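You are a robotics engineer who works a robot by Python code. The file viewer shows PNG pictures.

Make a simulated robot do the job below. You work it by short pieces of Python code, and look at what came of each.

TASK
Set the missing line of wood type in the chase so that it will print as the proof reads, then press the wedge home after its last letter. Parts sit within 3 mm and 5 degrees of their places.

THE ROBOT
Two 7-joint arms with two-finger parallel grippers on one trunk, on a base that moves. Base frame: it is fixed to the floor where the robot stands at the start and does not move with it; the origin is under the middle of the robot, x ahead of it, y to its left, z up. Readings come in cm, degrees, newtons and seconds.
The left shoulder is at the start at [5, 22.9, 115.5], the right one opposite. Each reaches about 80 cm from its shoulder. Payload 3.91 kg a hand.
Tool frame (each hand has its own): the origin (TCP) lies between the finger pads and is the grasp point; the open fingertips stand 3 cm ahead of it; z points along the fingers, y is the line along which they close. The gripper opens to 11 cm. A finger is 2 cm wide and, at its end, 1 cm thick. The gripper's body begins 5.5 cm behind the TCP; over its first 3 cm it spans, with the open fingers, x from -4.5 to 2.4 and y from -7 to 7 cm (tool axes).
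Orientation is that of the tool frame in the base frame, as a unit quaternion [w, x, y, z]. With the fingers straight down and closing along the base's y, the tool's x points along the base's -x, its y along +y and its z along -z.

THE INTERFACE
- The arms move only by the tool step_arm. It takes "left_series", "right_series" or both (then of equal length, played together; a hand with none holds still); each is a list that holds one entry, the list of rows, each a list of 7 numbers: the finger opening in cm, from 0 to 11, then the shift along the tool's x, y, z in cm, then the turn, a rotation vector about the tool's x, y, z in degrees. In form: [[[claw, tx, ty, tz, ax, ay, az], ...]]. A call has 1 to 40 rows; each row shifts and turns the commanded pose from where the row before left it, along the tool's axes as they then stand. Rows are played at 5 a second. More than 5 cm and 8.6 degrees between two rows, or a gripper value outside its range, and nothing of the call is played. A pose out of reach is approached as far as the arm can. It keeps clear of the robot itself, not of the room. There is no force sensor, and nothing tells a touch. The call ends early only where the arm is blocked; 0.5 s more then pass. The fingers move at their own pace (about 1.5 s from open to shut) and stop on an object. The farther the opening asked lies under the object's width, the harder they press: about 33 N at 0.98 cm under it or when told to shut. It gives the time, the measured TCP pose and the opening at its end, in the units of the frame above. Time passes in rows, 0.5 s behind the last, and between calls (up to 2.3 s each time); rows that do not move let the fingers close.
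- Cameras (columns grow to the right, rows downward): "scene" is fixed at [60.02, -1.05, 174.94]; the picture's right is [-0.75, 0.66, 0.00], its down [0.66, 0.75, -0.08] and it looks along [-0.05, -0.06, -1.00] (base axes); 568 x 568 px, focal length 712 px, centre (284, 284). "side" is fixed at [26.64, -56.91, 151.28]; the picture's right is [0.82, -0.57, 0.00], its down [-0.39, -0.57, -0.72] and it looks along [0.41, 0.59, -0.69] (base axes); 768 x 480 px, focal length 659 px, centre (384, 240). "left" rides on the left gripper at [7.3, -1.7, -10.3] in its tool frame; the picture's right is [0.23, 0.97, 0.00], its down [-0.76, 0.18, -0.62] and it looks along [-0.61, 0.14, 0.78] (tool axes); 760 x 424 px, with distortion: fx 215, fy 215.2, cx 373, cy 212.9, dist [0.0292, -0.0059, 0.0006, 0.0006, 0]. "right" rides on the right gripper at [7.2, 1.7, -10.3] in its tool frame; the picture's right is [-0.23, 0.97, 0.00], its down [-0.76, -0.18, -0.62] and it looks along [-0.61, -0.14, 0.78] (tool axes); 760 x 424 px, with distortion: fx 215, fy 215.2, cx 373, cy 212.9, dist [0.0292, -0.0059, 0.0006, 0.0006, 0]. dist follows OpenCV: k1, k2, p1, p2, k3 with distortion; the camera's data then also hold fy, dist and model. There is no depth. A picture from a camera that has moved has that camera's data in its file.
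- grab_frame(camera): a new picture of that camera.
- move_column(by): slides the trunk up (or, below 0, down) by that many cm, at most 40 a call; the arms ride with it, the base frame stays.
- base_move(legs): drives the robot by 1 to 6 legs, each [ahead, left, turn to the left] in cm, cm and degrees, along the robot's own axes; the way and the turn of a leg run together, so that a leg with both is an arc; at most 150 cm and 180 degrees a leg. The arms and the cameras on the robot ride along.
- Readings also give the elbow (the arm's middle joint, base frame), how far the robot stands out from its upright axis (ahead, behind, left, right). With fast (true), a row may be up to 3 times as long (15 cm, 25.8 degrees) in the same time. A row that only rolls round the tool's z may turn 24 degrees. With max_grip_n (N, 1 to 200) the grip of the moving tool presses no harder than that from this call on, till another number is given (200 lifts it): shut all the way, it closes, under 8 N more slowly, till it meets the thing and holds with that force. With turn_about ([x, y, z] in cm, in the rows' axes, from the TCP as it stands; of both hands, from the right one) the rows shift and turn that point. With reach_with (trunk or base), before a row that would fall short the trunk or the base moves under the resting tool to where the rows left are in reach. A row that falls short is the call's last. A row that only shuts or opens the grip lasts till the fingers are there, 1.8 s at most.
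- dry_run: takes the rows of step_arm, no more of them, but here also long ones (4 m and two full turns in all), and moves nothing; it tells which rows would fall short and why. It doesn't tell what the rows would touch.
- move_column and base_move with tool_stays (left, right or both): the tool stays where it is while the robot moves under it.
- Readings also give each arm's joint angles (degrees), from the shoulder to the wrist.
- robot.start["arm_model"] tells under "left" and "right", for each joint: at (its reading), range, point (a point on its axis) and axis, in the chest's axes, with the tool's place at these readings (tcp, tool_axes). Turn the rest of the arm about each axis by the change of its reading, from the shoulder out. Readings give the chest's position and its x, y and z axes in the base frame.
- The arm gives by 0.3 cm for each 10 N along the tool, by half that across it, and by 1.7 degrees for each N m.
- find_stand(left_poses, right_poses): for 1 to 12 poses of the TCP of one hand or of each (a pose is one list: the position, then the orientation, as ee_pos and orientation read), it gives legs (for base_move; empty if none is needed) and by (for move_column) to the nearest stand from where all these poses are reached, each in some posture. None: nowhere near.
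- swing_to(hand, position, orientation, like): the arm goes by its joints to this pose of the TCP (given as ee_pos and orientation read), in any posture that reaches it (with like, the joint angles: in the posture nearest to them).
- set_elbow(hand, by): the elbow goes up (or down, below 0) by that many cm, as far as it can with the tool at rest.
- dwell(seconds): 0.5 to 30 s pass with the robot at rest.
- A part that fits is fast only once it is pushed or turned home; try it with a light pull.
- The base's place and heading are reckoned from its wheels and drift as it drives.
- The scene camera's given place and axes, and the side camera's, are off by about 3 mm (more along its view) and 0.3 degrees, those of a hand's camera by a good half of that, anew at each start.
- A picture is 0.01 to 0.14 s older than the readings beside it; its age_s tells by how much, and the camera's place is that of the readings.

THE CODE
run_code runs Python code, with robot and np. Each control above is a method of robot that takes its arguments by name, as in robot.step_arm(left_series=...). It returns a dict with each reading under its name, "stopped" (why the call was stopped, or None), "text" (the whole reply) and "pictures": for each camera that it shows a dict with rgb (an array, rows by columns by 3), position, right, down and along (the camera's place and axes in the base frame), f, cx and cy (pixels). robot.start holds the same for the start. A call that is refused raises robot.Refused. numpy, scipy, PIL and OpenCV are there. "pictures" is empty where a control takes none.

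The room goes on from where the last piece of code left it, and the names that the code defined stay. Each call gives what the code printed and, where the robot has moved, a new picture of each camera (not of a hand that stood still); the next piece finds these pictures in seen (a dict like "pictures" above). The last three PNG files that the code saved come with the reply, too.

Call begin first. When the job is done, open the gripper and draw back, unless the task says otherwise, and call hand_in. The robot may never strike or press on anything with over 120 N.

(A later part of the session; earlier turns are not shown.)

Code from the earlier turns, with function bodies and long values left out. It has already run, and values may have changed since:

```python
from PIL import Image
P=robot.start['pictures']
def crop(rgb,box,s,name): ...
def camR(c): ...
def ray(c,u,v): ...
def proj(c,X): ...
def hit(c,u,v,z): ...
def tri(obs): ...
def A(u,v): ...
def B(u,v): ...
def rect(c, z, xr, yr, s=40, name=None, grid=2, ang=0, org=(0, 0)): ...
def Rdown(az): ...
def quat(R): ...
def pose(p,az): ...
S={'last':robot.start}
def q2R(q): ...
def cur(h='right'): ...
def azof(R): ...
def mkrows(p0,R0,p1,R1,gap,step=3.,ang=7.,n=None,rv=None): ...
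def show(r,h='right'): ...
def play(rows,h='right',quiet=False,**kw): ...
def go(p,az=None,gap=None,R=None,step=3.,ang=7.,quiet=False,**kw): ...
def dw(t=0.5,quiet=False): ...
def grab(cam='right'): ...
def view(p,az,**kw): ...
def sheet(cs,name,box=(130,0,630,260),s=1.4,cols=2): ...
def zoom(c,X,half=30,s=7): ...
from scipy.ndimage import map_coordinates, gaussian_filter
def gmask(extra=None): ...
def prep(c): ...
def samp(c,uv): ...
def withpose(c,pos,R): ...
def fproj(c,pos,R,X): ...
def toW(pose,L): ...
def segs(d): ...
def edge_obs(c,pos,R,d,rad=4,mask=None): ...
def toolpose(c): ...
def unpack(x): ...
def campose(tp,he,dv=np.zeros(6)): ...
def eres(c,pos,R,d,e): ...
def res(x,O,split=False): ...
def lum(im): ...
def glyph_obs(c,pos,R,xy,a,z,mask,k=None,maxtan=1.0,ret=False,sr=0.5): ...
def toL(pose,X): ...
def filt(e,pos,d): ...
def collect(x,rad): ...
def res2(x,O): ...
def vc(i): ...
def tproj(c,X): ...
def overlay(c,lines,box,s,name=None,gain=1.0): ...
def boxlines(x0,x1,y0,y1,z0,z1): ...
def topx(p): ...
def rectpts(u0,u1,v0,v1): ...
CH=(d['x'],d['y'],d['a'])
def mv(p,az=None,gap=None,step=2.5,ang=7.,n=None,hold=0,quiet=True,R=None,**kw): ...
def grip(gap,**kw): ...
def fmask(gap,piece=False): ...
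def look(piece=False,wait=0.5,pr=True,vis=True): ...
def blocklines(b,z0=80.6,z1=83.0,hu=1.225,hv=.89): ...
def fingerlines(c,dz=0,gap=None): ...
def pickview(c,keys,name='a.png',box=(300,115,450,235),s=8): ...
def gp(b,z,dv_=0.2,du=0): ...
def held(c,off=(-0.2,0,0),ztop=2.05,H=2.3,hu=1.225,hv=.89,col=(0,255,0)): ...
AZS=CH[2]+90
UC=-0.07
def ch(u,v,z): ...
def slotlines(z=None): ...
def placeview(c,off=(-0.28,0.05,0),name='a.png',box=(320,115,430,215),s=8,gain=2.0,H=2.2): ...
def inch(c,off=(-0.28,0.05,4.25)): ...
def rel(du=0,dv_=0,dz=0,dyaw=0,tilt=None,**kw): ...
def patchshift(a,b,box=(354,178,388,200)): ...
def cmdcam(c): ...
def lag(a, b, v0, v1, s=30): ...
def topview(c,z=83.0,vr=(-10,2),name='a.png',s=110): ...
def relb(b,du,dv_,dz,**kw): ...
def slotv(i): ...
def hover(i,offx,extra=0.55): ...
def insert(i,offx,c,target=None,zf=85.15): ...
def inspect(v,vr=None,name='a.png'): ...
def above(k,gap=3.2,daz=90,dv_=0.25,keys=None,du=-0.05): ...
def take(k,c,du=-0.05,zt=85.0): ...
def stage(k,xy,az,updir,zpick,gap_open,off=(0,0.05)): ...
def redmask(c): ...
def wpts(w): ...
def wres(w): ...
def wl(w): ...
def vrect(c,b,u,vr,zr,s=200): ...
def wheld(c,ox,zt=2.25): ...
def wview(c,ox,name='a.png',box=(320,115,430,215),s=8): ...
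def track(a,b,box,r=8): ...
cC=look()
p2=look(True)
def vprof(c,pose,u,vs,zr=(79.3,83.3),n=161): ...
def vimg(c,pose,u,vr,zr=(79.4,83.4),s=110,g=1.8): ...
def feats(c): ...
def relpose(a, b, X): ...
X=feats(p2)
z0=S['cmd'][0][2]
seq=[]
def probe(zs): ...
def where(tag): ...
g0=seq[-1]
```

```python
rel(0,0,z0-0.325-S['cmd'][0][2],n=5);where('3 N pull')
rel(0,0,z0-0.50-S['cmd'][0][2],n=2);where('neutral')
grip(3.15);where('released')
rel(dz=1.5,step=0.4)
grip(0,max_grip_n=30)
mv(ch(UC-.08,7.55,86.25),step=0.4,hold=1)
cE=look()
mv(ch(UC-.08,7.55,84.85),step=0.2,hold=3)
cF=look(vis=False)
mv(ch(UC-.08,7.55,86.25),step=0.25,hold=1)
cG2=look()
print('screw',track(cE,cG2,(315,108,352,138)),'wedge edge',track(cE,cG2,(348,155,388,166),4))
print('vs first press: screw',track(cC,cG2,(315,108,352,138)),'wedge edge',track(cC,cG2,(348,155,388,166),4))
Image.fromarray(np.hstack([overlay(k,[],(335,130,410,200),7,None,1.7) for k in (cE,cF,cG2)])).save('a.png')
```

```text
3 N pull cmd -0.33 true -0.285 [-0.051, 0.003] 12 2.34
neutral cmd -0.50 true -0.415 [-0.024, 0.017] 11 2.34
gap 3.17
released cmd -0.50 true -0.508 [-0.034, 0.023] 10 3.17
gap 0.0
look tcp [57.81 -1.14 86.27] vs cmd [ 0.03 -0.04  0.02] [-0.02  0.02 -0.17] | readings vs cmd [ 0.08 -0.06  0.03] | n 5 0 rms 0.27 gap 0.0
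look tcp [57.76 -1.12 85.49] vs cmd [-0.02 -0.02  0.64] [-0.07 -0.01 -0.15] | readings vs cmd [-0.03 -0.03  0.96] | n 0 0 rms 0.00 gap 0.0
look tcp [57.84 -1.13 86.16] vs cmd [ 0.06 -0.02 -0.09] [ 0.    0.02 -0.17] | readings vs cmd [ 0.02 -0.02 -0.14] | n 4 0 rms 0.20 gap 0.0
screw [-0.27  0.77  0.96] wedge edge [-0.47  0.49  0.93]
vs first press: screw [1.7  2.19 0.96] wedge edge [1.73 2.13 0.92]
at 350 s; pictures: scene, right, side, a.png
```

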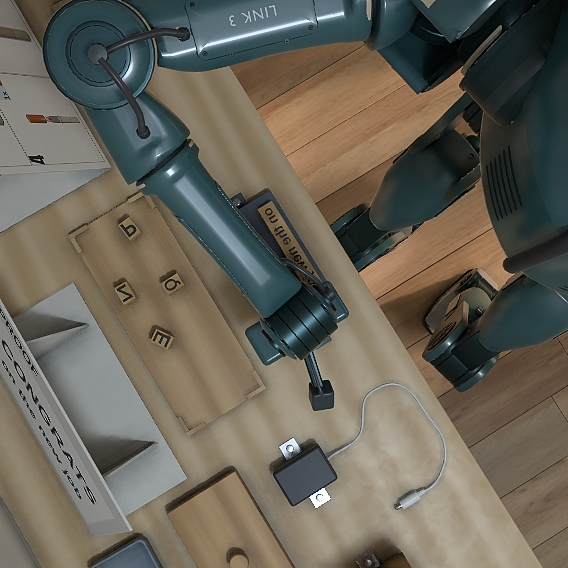

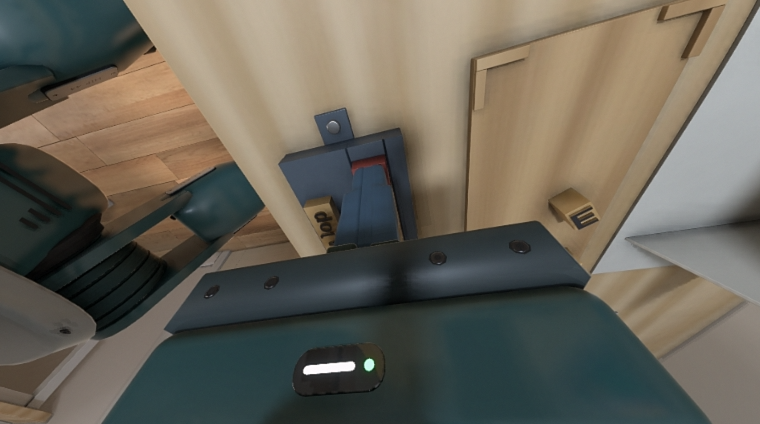

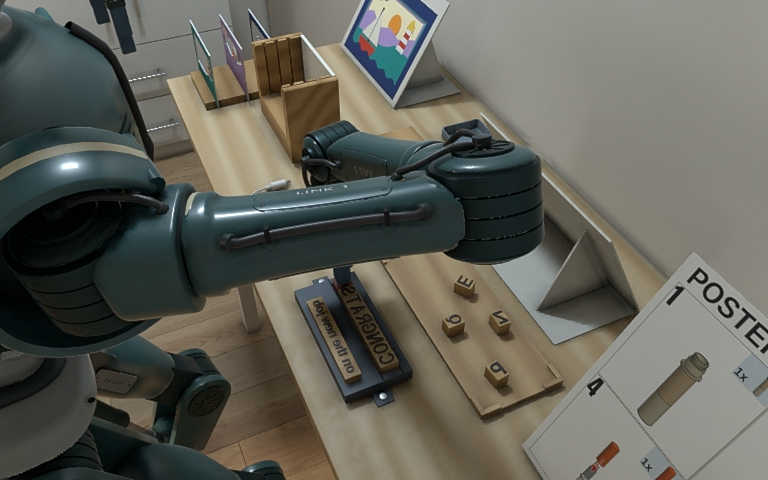

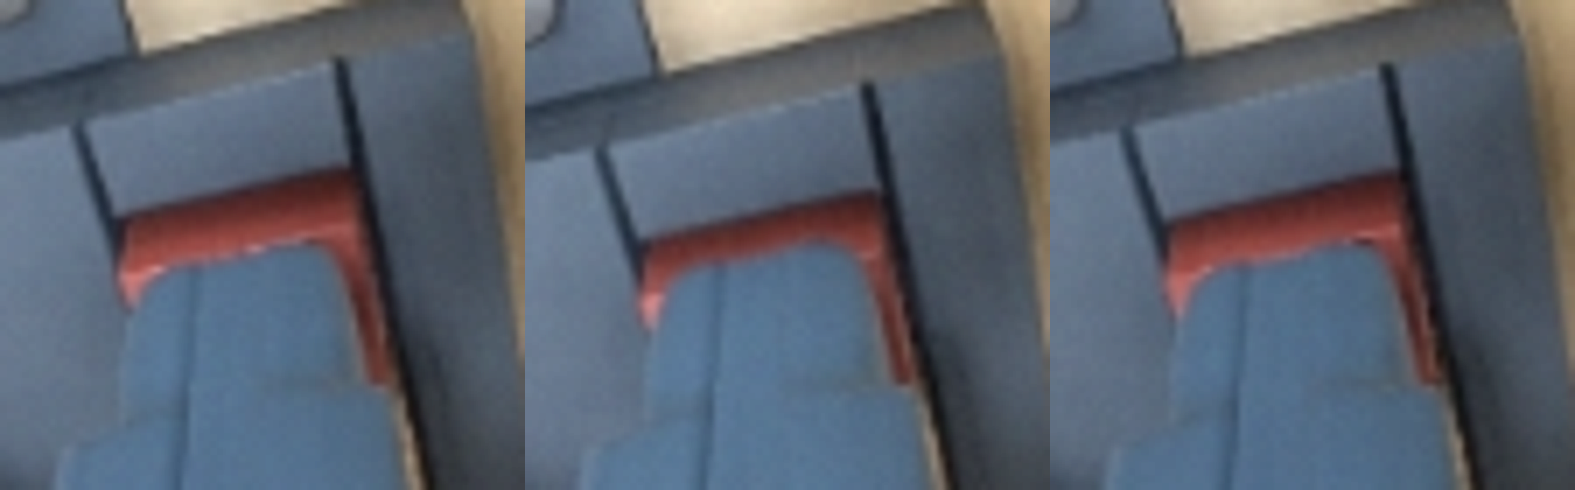

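```python
mv(ch(UC-.08,7.55,87.6))
mv(ch(UC-1.7,0.2,87.0),AZS,3.4)
cT=look()
a=rect(cT,83.08,(-2,2),(3,10),150,None,0.5,CH[2],CH[:2]);b=rect(cT,82.72,(-2,2),(3,10),150,None,0.5,CH[2],CH[:2])
Image.fromarray(np.clip(np.vstack([a,b])*1.3,0,255).astype(np.uint8)).save('a.png');print(toL(CH,cT['position']))
```

```text
look tcp [55.03 -8.08 87.02] vs cmd [0.07 0.   0.02] [-0.03  0.   -0.19] | readings vs cmd [0.07 0.06 0.03] | n 24 0 rms 0.19 gap 3.43
[ 0.24  7.47 97.4 ]
at 352 s; pictures: scene, right, side, a.png
```

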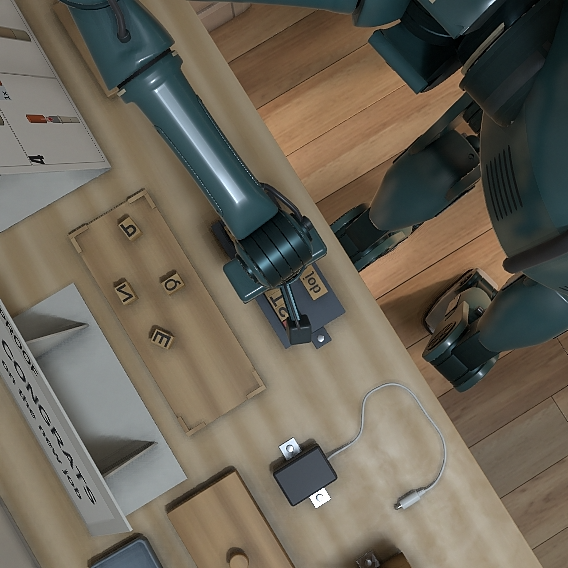

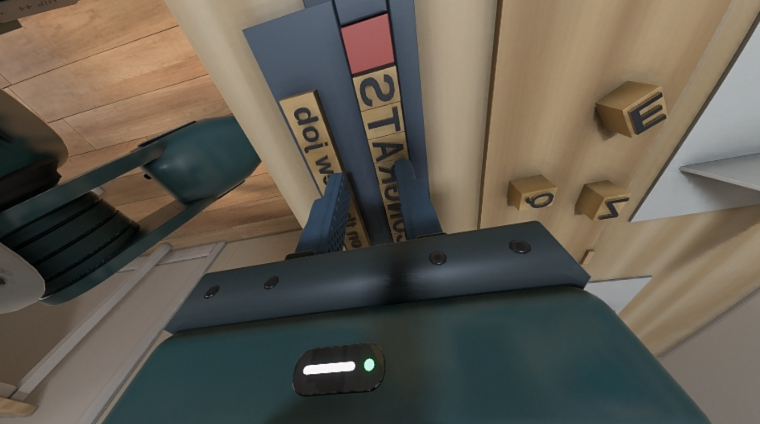

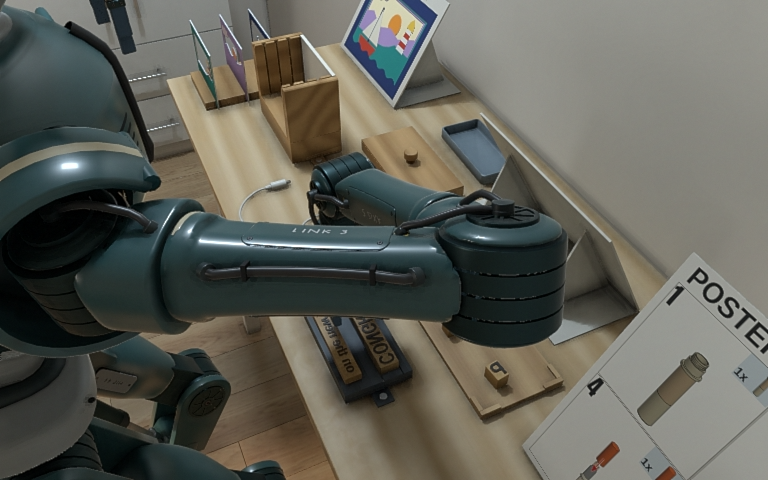

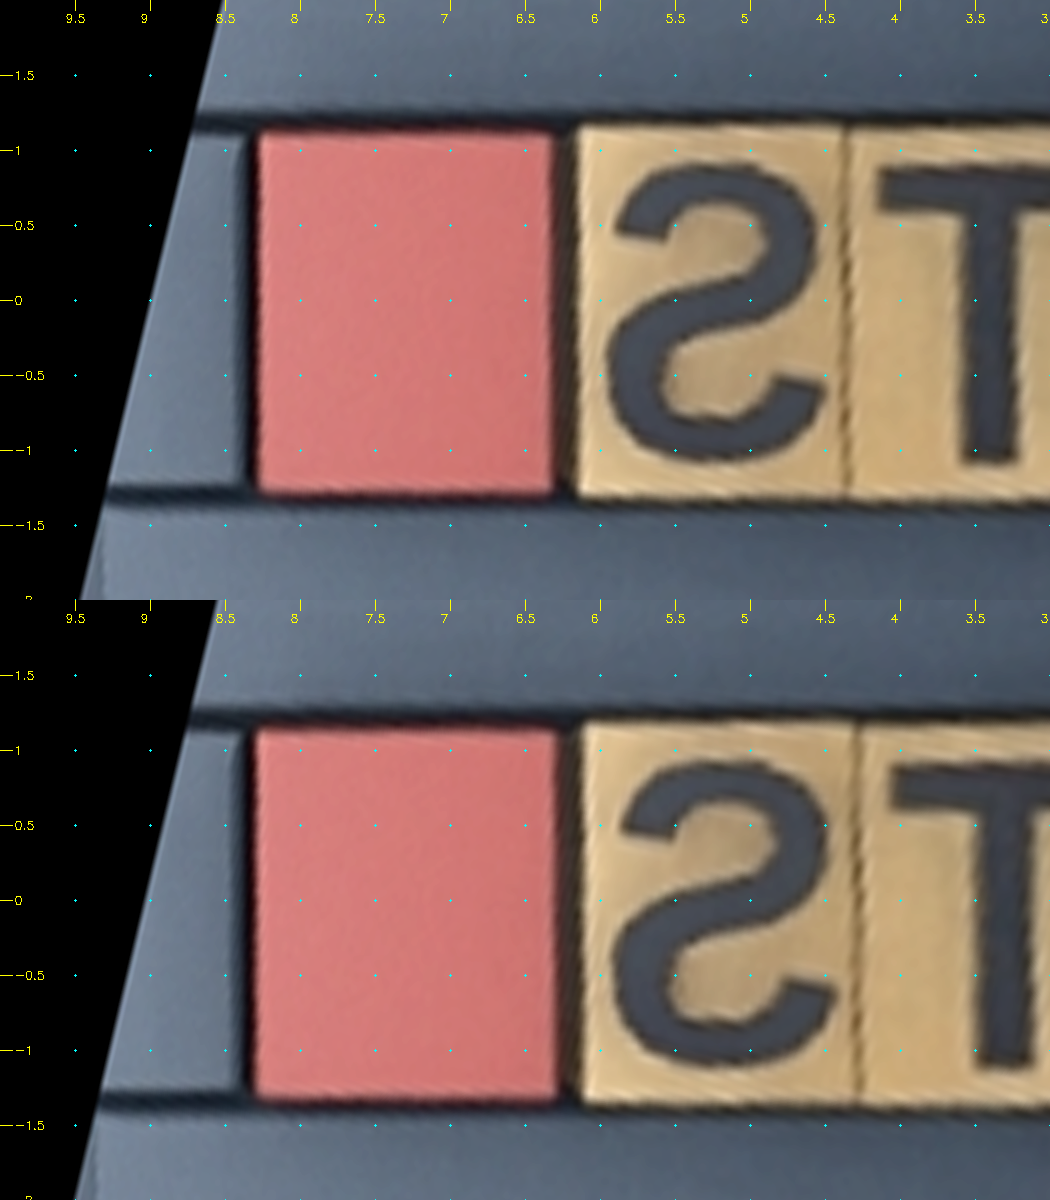

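```python
TOPP=ch(UC-1.7,0.2,87.0)
def wedgepos(c):
    im=rect(c,82.72,(-2,2),(5.5,9),100,None,0,CH[2],CH[:2])[...,0].astype(float)
    def edge(p,lo,hi,sg):
        g=np.gradient(gaussian_filter(p,1.5))*sg; j=lo+np.argmax(g[lo:hi]); w=np.clip(g[j-6:j+7]-.4*g[j],0,None); return (np.arange(j-6,j+7)*w).sum()/w.sum()+.5
    pu=im[:,100:240].mean(1);pv=im[120:290].mean(0)
    ims=rect(c,83.08,(-2,2),(4.5,7),100,None,0,CH[2],CH[:2])[...,0].astype(float)
    su=ims[:,100:240].mean(1);sv=np.r_[ims[90:105],ims[315:328]].mean(0)
    wu=[2-edge(pu,50,120,1)/100,2-edge(pu,300,370,-1)/100];wv=[9-edge(pv,40,100,1)/100,9-edge(pv,240,283,-1)/100]
    s_=[2-edge(su,50,100,1)/100,2-edge(su,322,370,-1)/100,7-edge(sv,70,105,1)/100]
    print('wedge u',np.round(wu,3).tolist(),'v',np.round(wv,3).tolist(),'| vs S: du %.3f dv %.3f'%(np.mean(wu)-np.mean(s_[:2]),np.mean(wv)-s_[2]))
wedgepos(cT)
def nudge(du):
    mv(ch(UC-.08+du,7.4,87.0),AZS,3.7)
    mv(ch(UC-.08+du,7.4,85.15),step=0.4,hold=1)
    a=look(True,pr=False,vis=False)
    grip(0,max_grip_n=1);dw(1.5,True)
    b=look(True,pr=False,vis=False);print('gap',b['gap'],'hand',relpose(a,b,X),'wedge',track(a,b,(357,168,382,190),4),'screw',track(a,b,(315,112,352,145)))
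    grip(3.7)
    rel(dz=1.9,step=0.4)
    mv(TOPP,AZS);c=look(pr=False);wedgepos(c)
    return a,b,c
n1=nudge(0.33)
Image.fromarray(np.hstack([overlay(k,[],(335,135,410,215),8,None,1.7) for k in n1[:2]])).save('a.png')
```

```text
wedge u [1.129, -1.32] v [8.292, 6.304] | vs S: du -0.017 dv 1.156
gap 2.84
gap 2.84 hand (array([-0.12, -0.  ,  0.02]), 12) wedge [ 2.07 -0.85  0.95] screw [ 2.   -0.61  0.97]
gap 3.72
wedge u [1.122, -1.323] v [8.301, 6.313] | vs S: du -0.015 dv 1.164
at 366 s; pictures: scene, right, side, a.png
```

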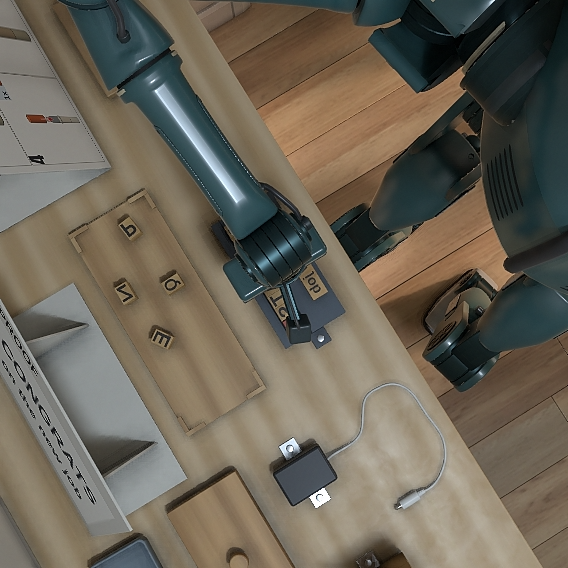

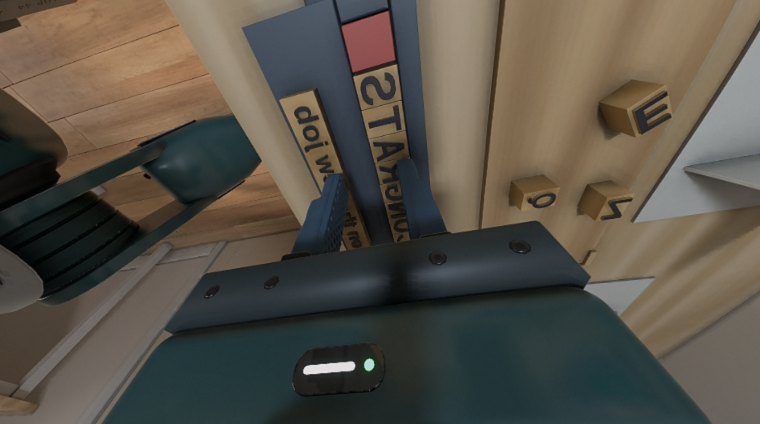

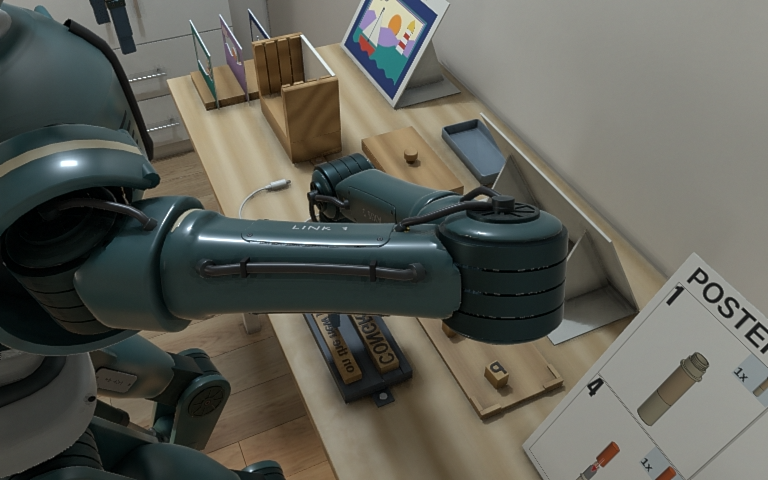

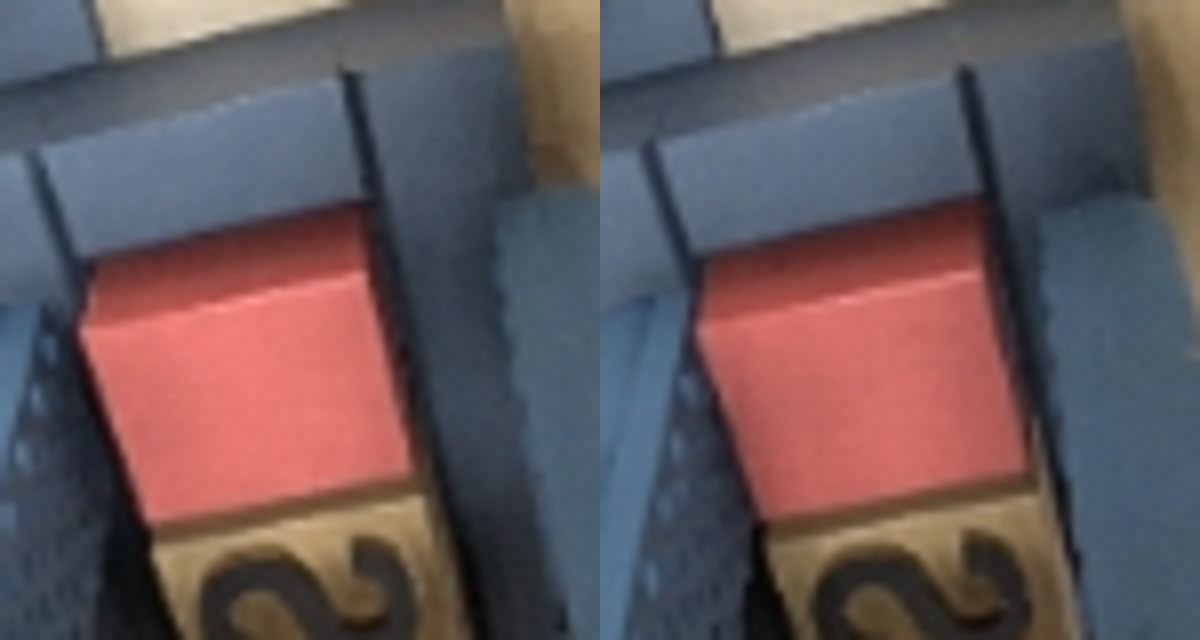

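```python
mv(ch(UC-1.7,0.2,90),gap=11)
mv(ch(-1.0,-1.0,92),170.4)
f1=look()
mv(ch(0,-1,100),175)
mv((47,-20,104),180)
dw(1)
fs=robot.grab_frame(camera='scene')['pictures']['scene']
a=rect(f1,83.08,(-7.5,3.5),(-10.5,10.5),60,None,1,CH[2],CH[:2])
b=rect(fs,83.35,(-7.5,3.5),(-10.5,10.5),60,None,0,CH[2],(CH[0]-.38,CH[1]-.47))
Image.fromarray(np.vstack([a,b[:,::-1]])).save('a.png')
dif=np.abs(gaussian_filter(fs['rgb'].astype(float).mean(2),1)-gaussian_filter(P['scene']['rgb'].astype(float).mean(2),1))
Image.fromarray(np.hstack([P['scene']['rgb'],fs['rgb'],np.repeat(np.clip(dif*4,0,255).astype(np.uint8)[...,None],3,2)])).save('b.png')
```

```text
look tcp [55.53 -9.52 91.93] vs cmd [ 0.02 -0.12 -0.07] [-0.33 -0.   -0.08] | readings vs cmd [-0.03 -0.07 -0.09] | n 44 0 rms 0.19 gap 11.01
t 374.1 pos [49.91, -16.83, 102.73] az 178.51 zaxis [-0.006, -0.004, -1.0] gap 11.01 J [125.4, 74.3, -111.2, 143.8, -73.8, 90.7, -110.4] elb [37.22, -43.77, 120.69]
at 374 s; pictures: scene, right, side, a.png, b.png
```

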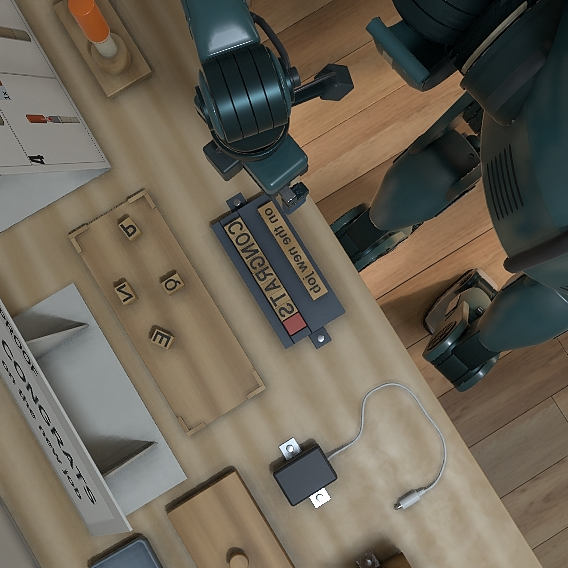

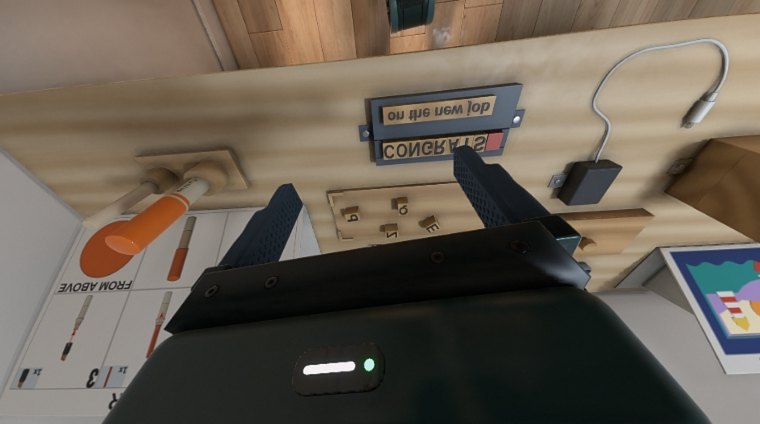

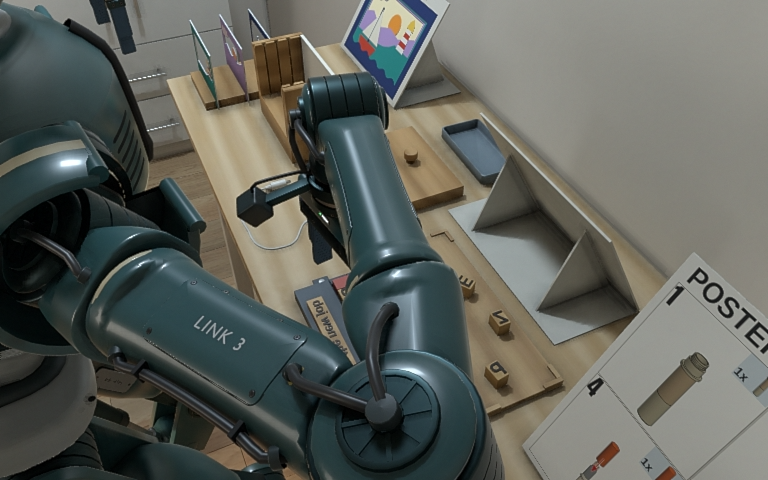

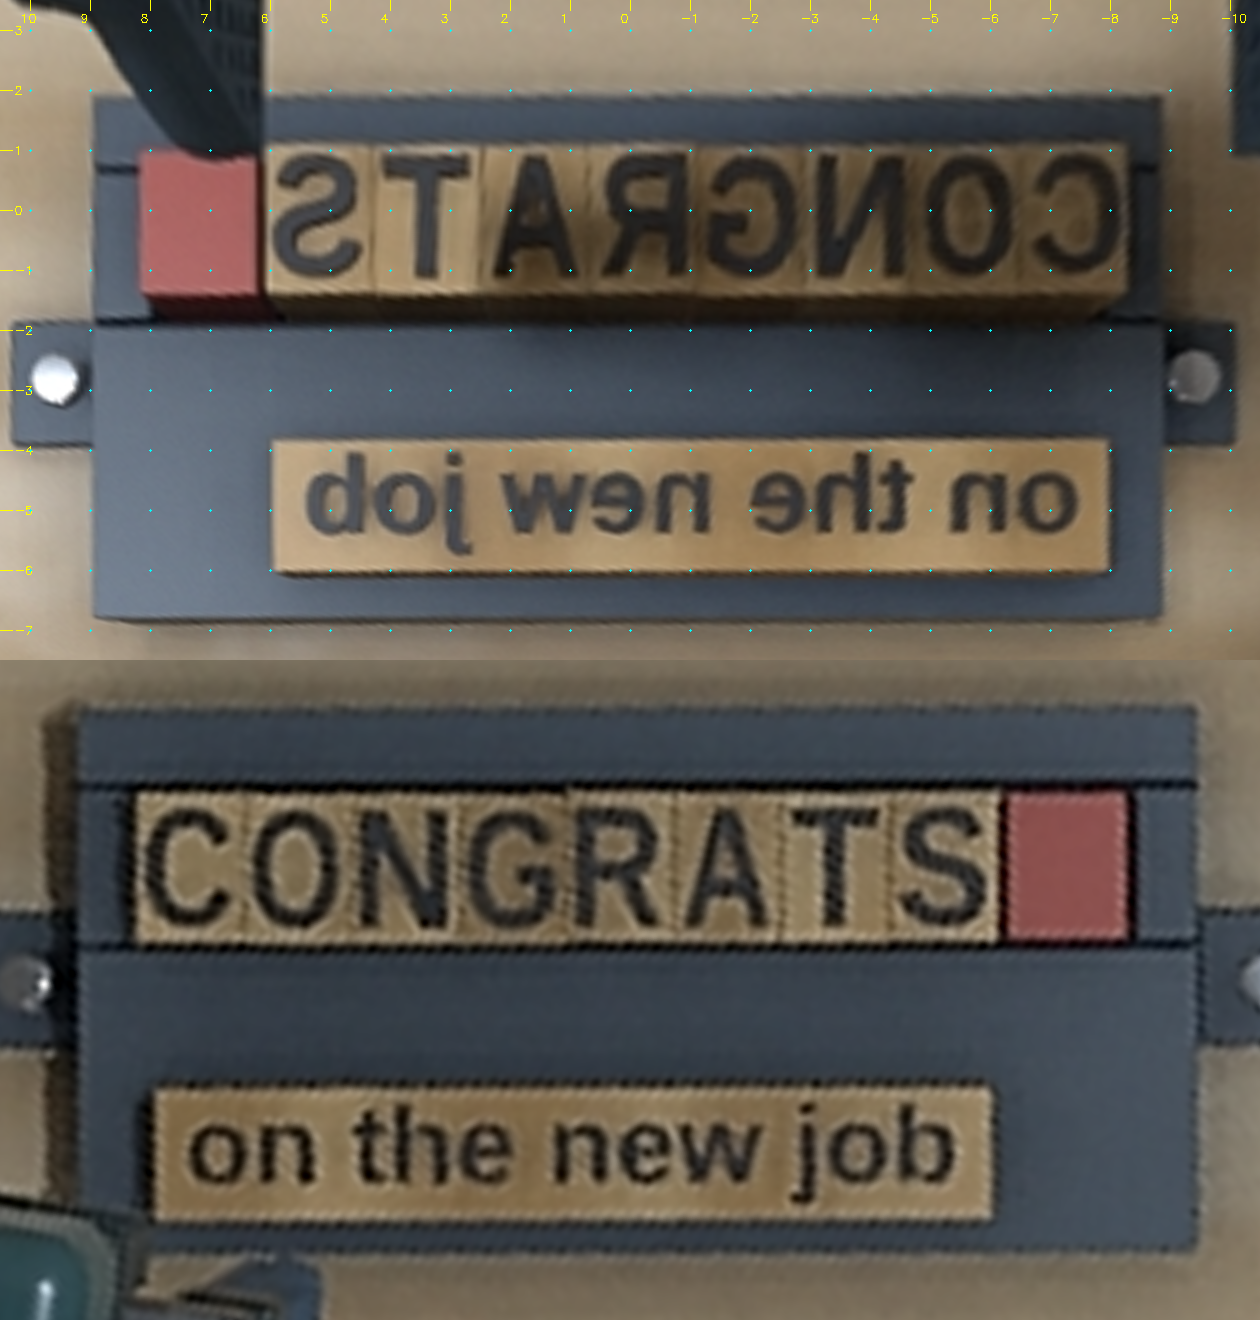

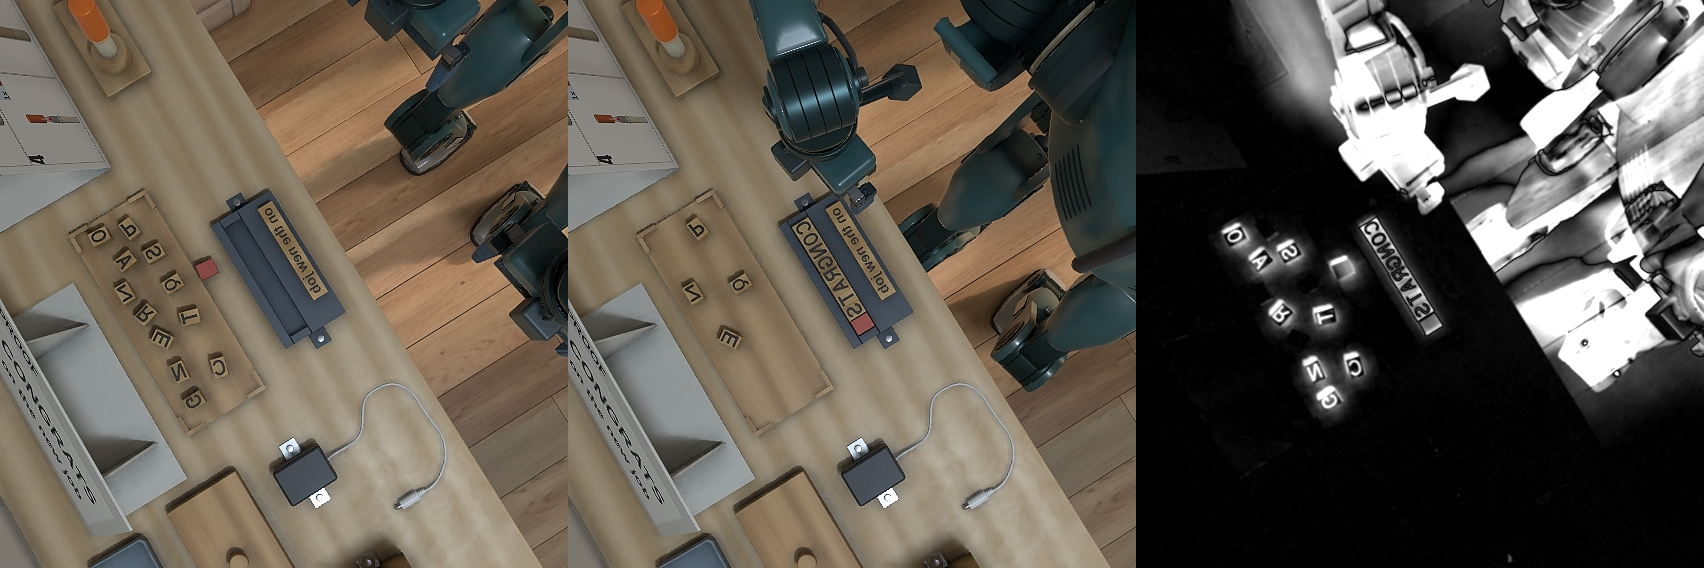

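Request:
hand_in()

```text
Handed in.
```

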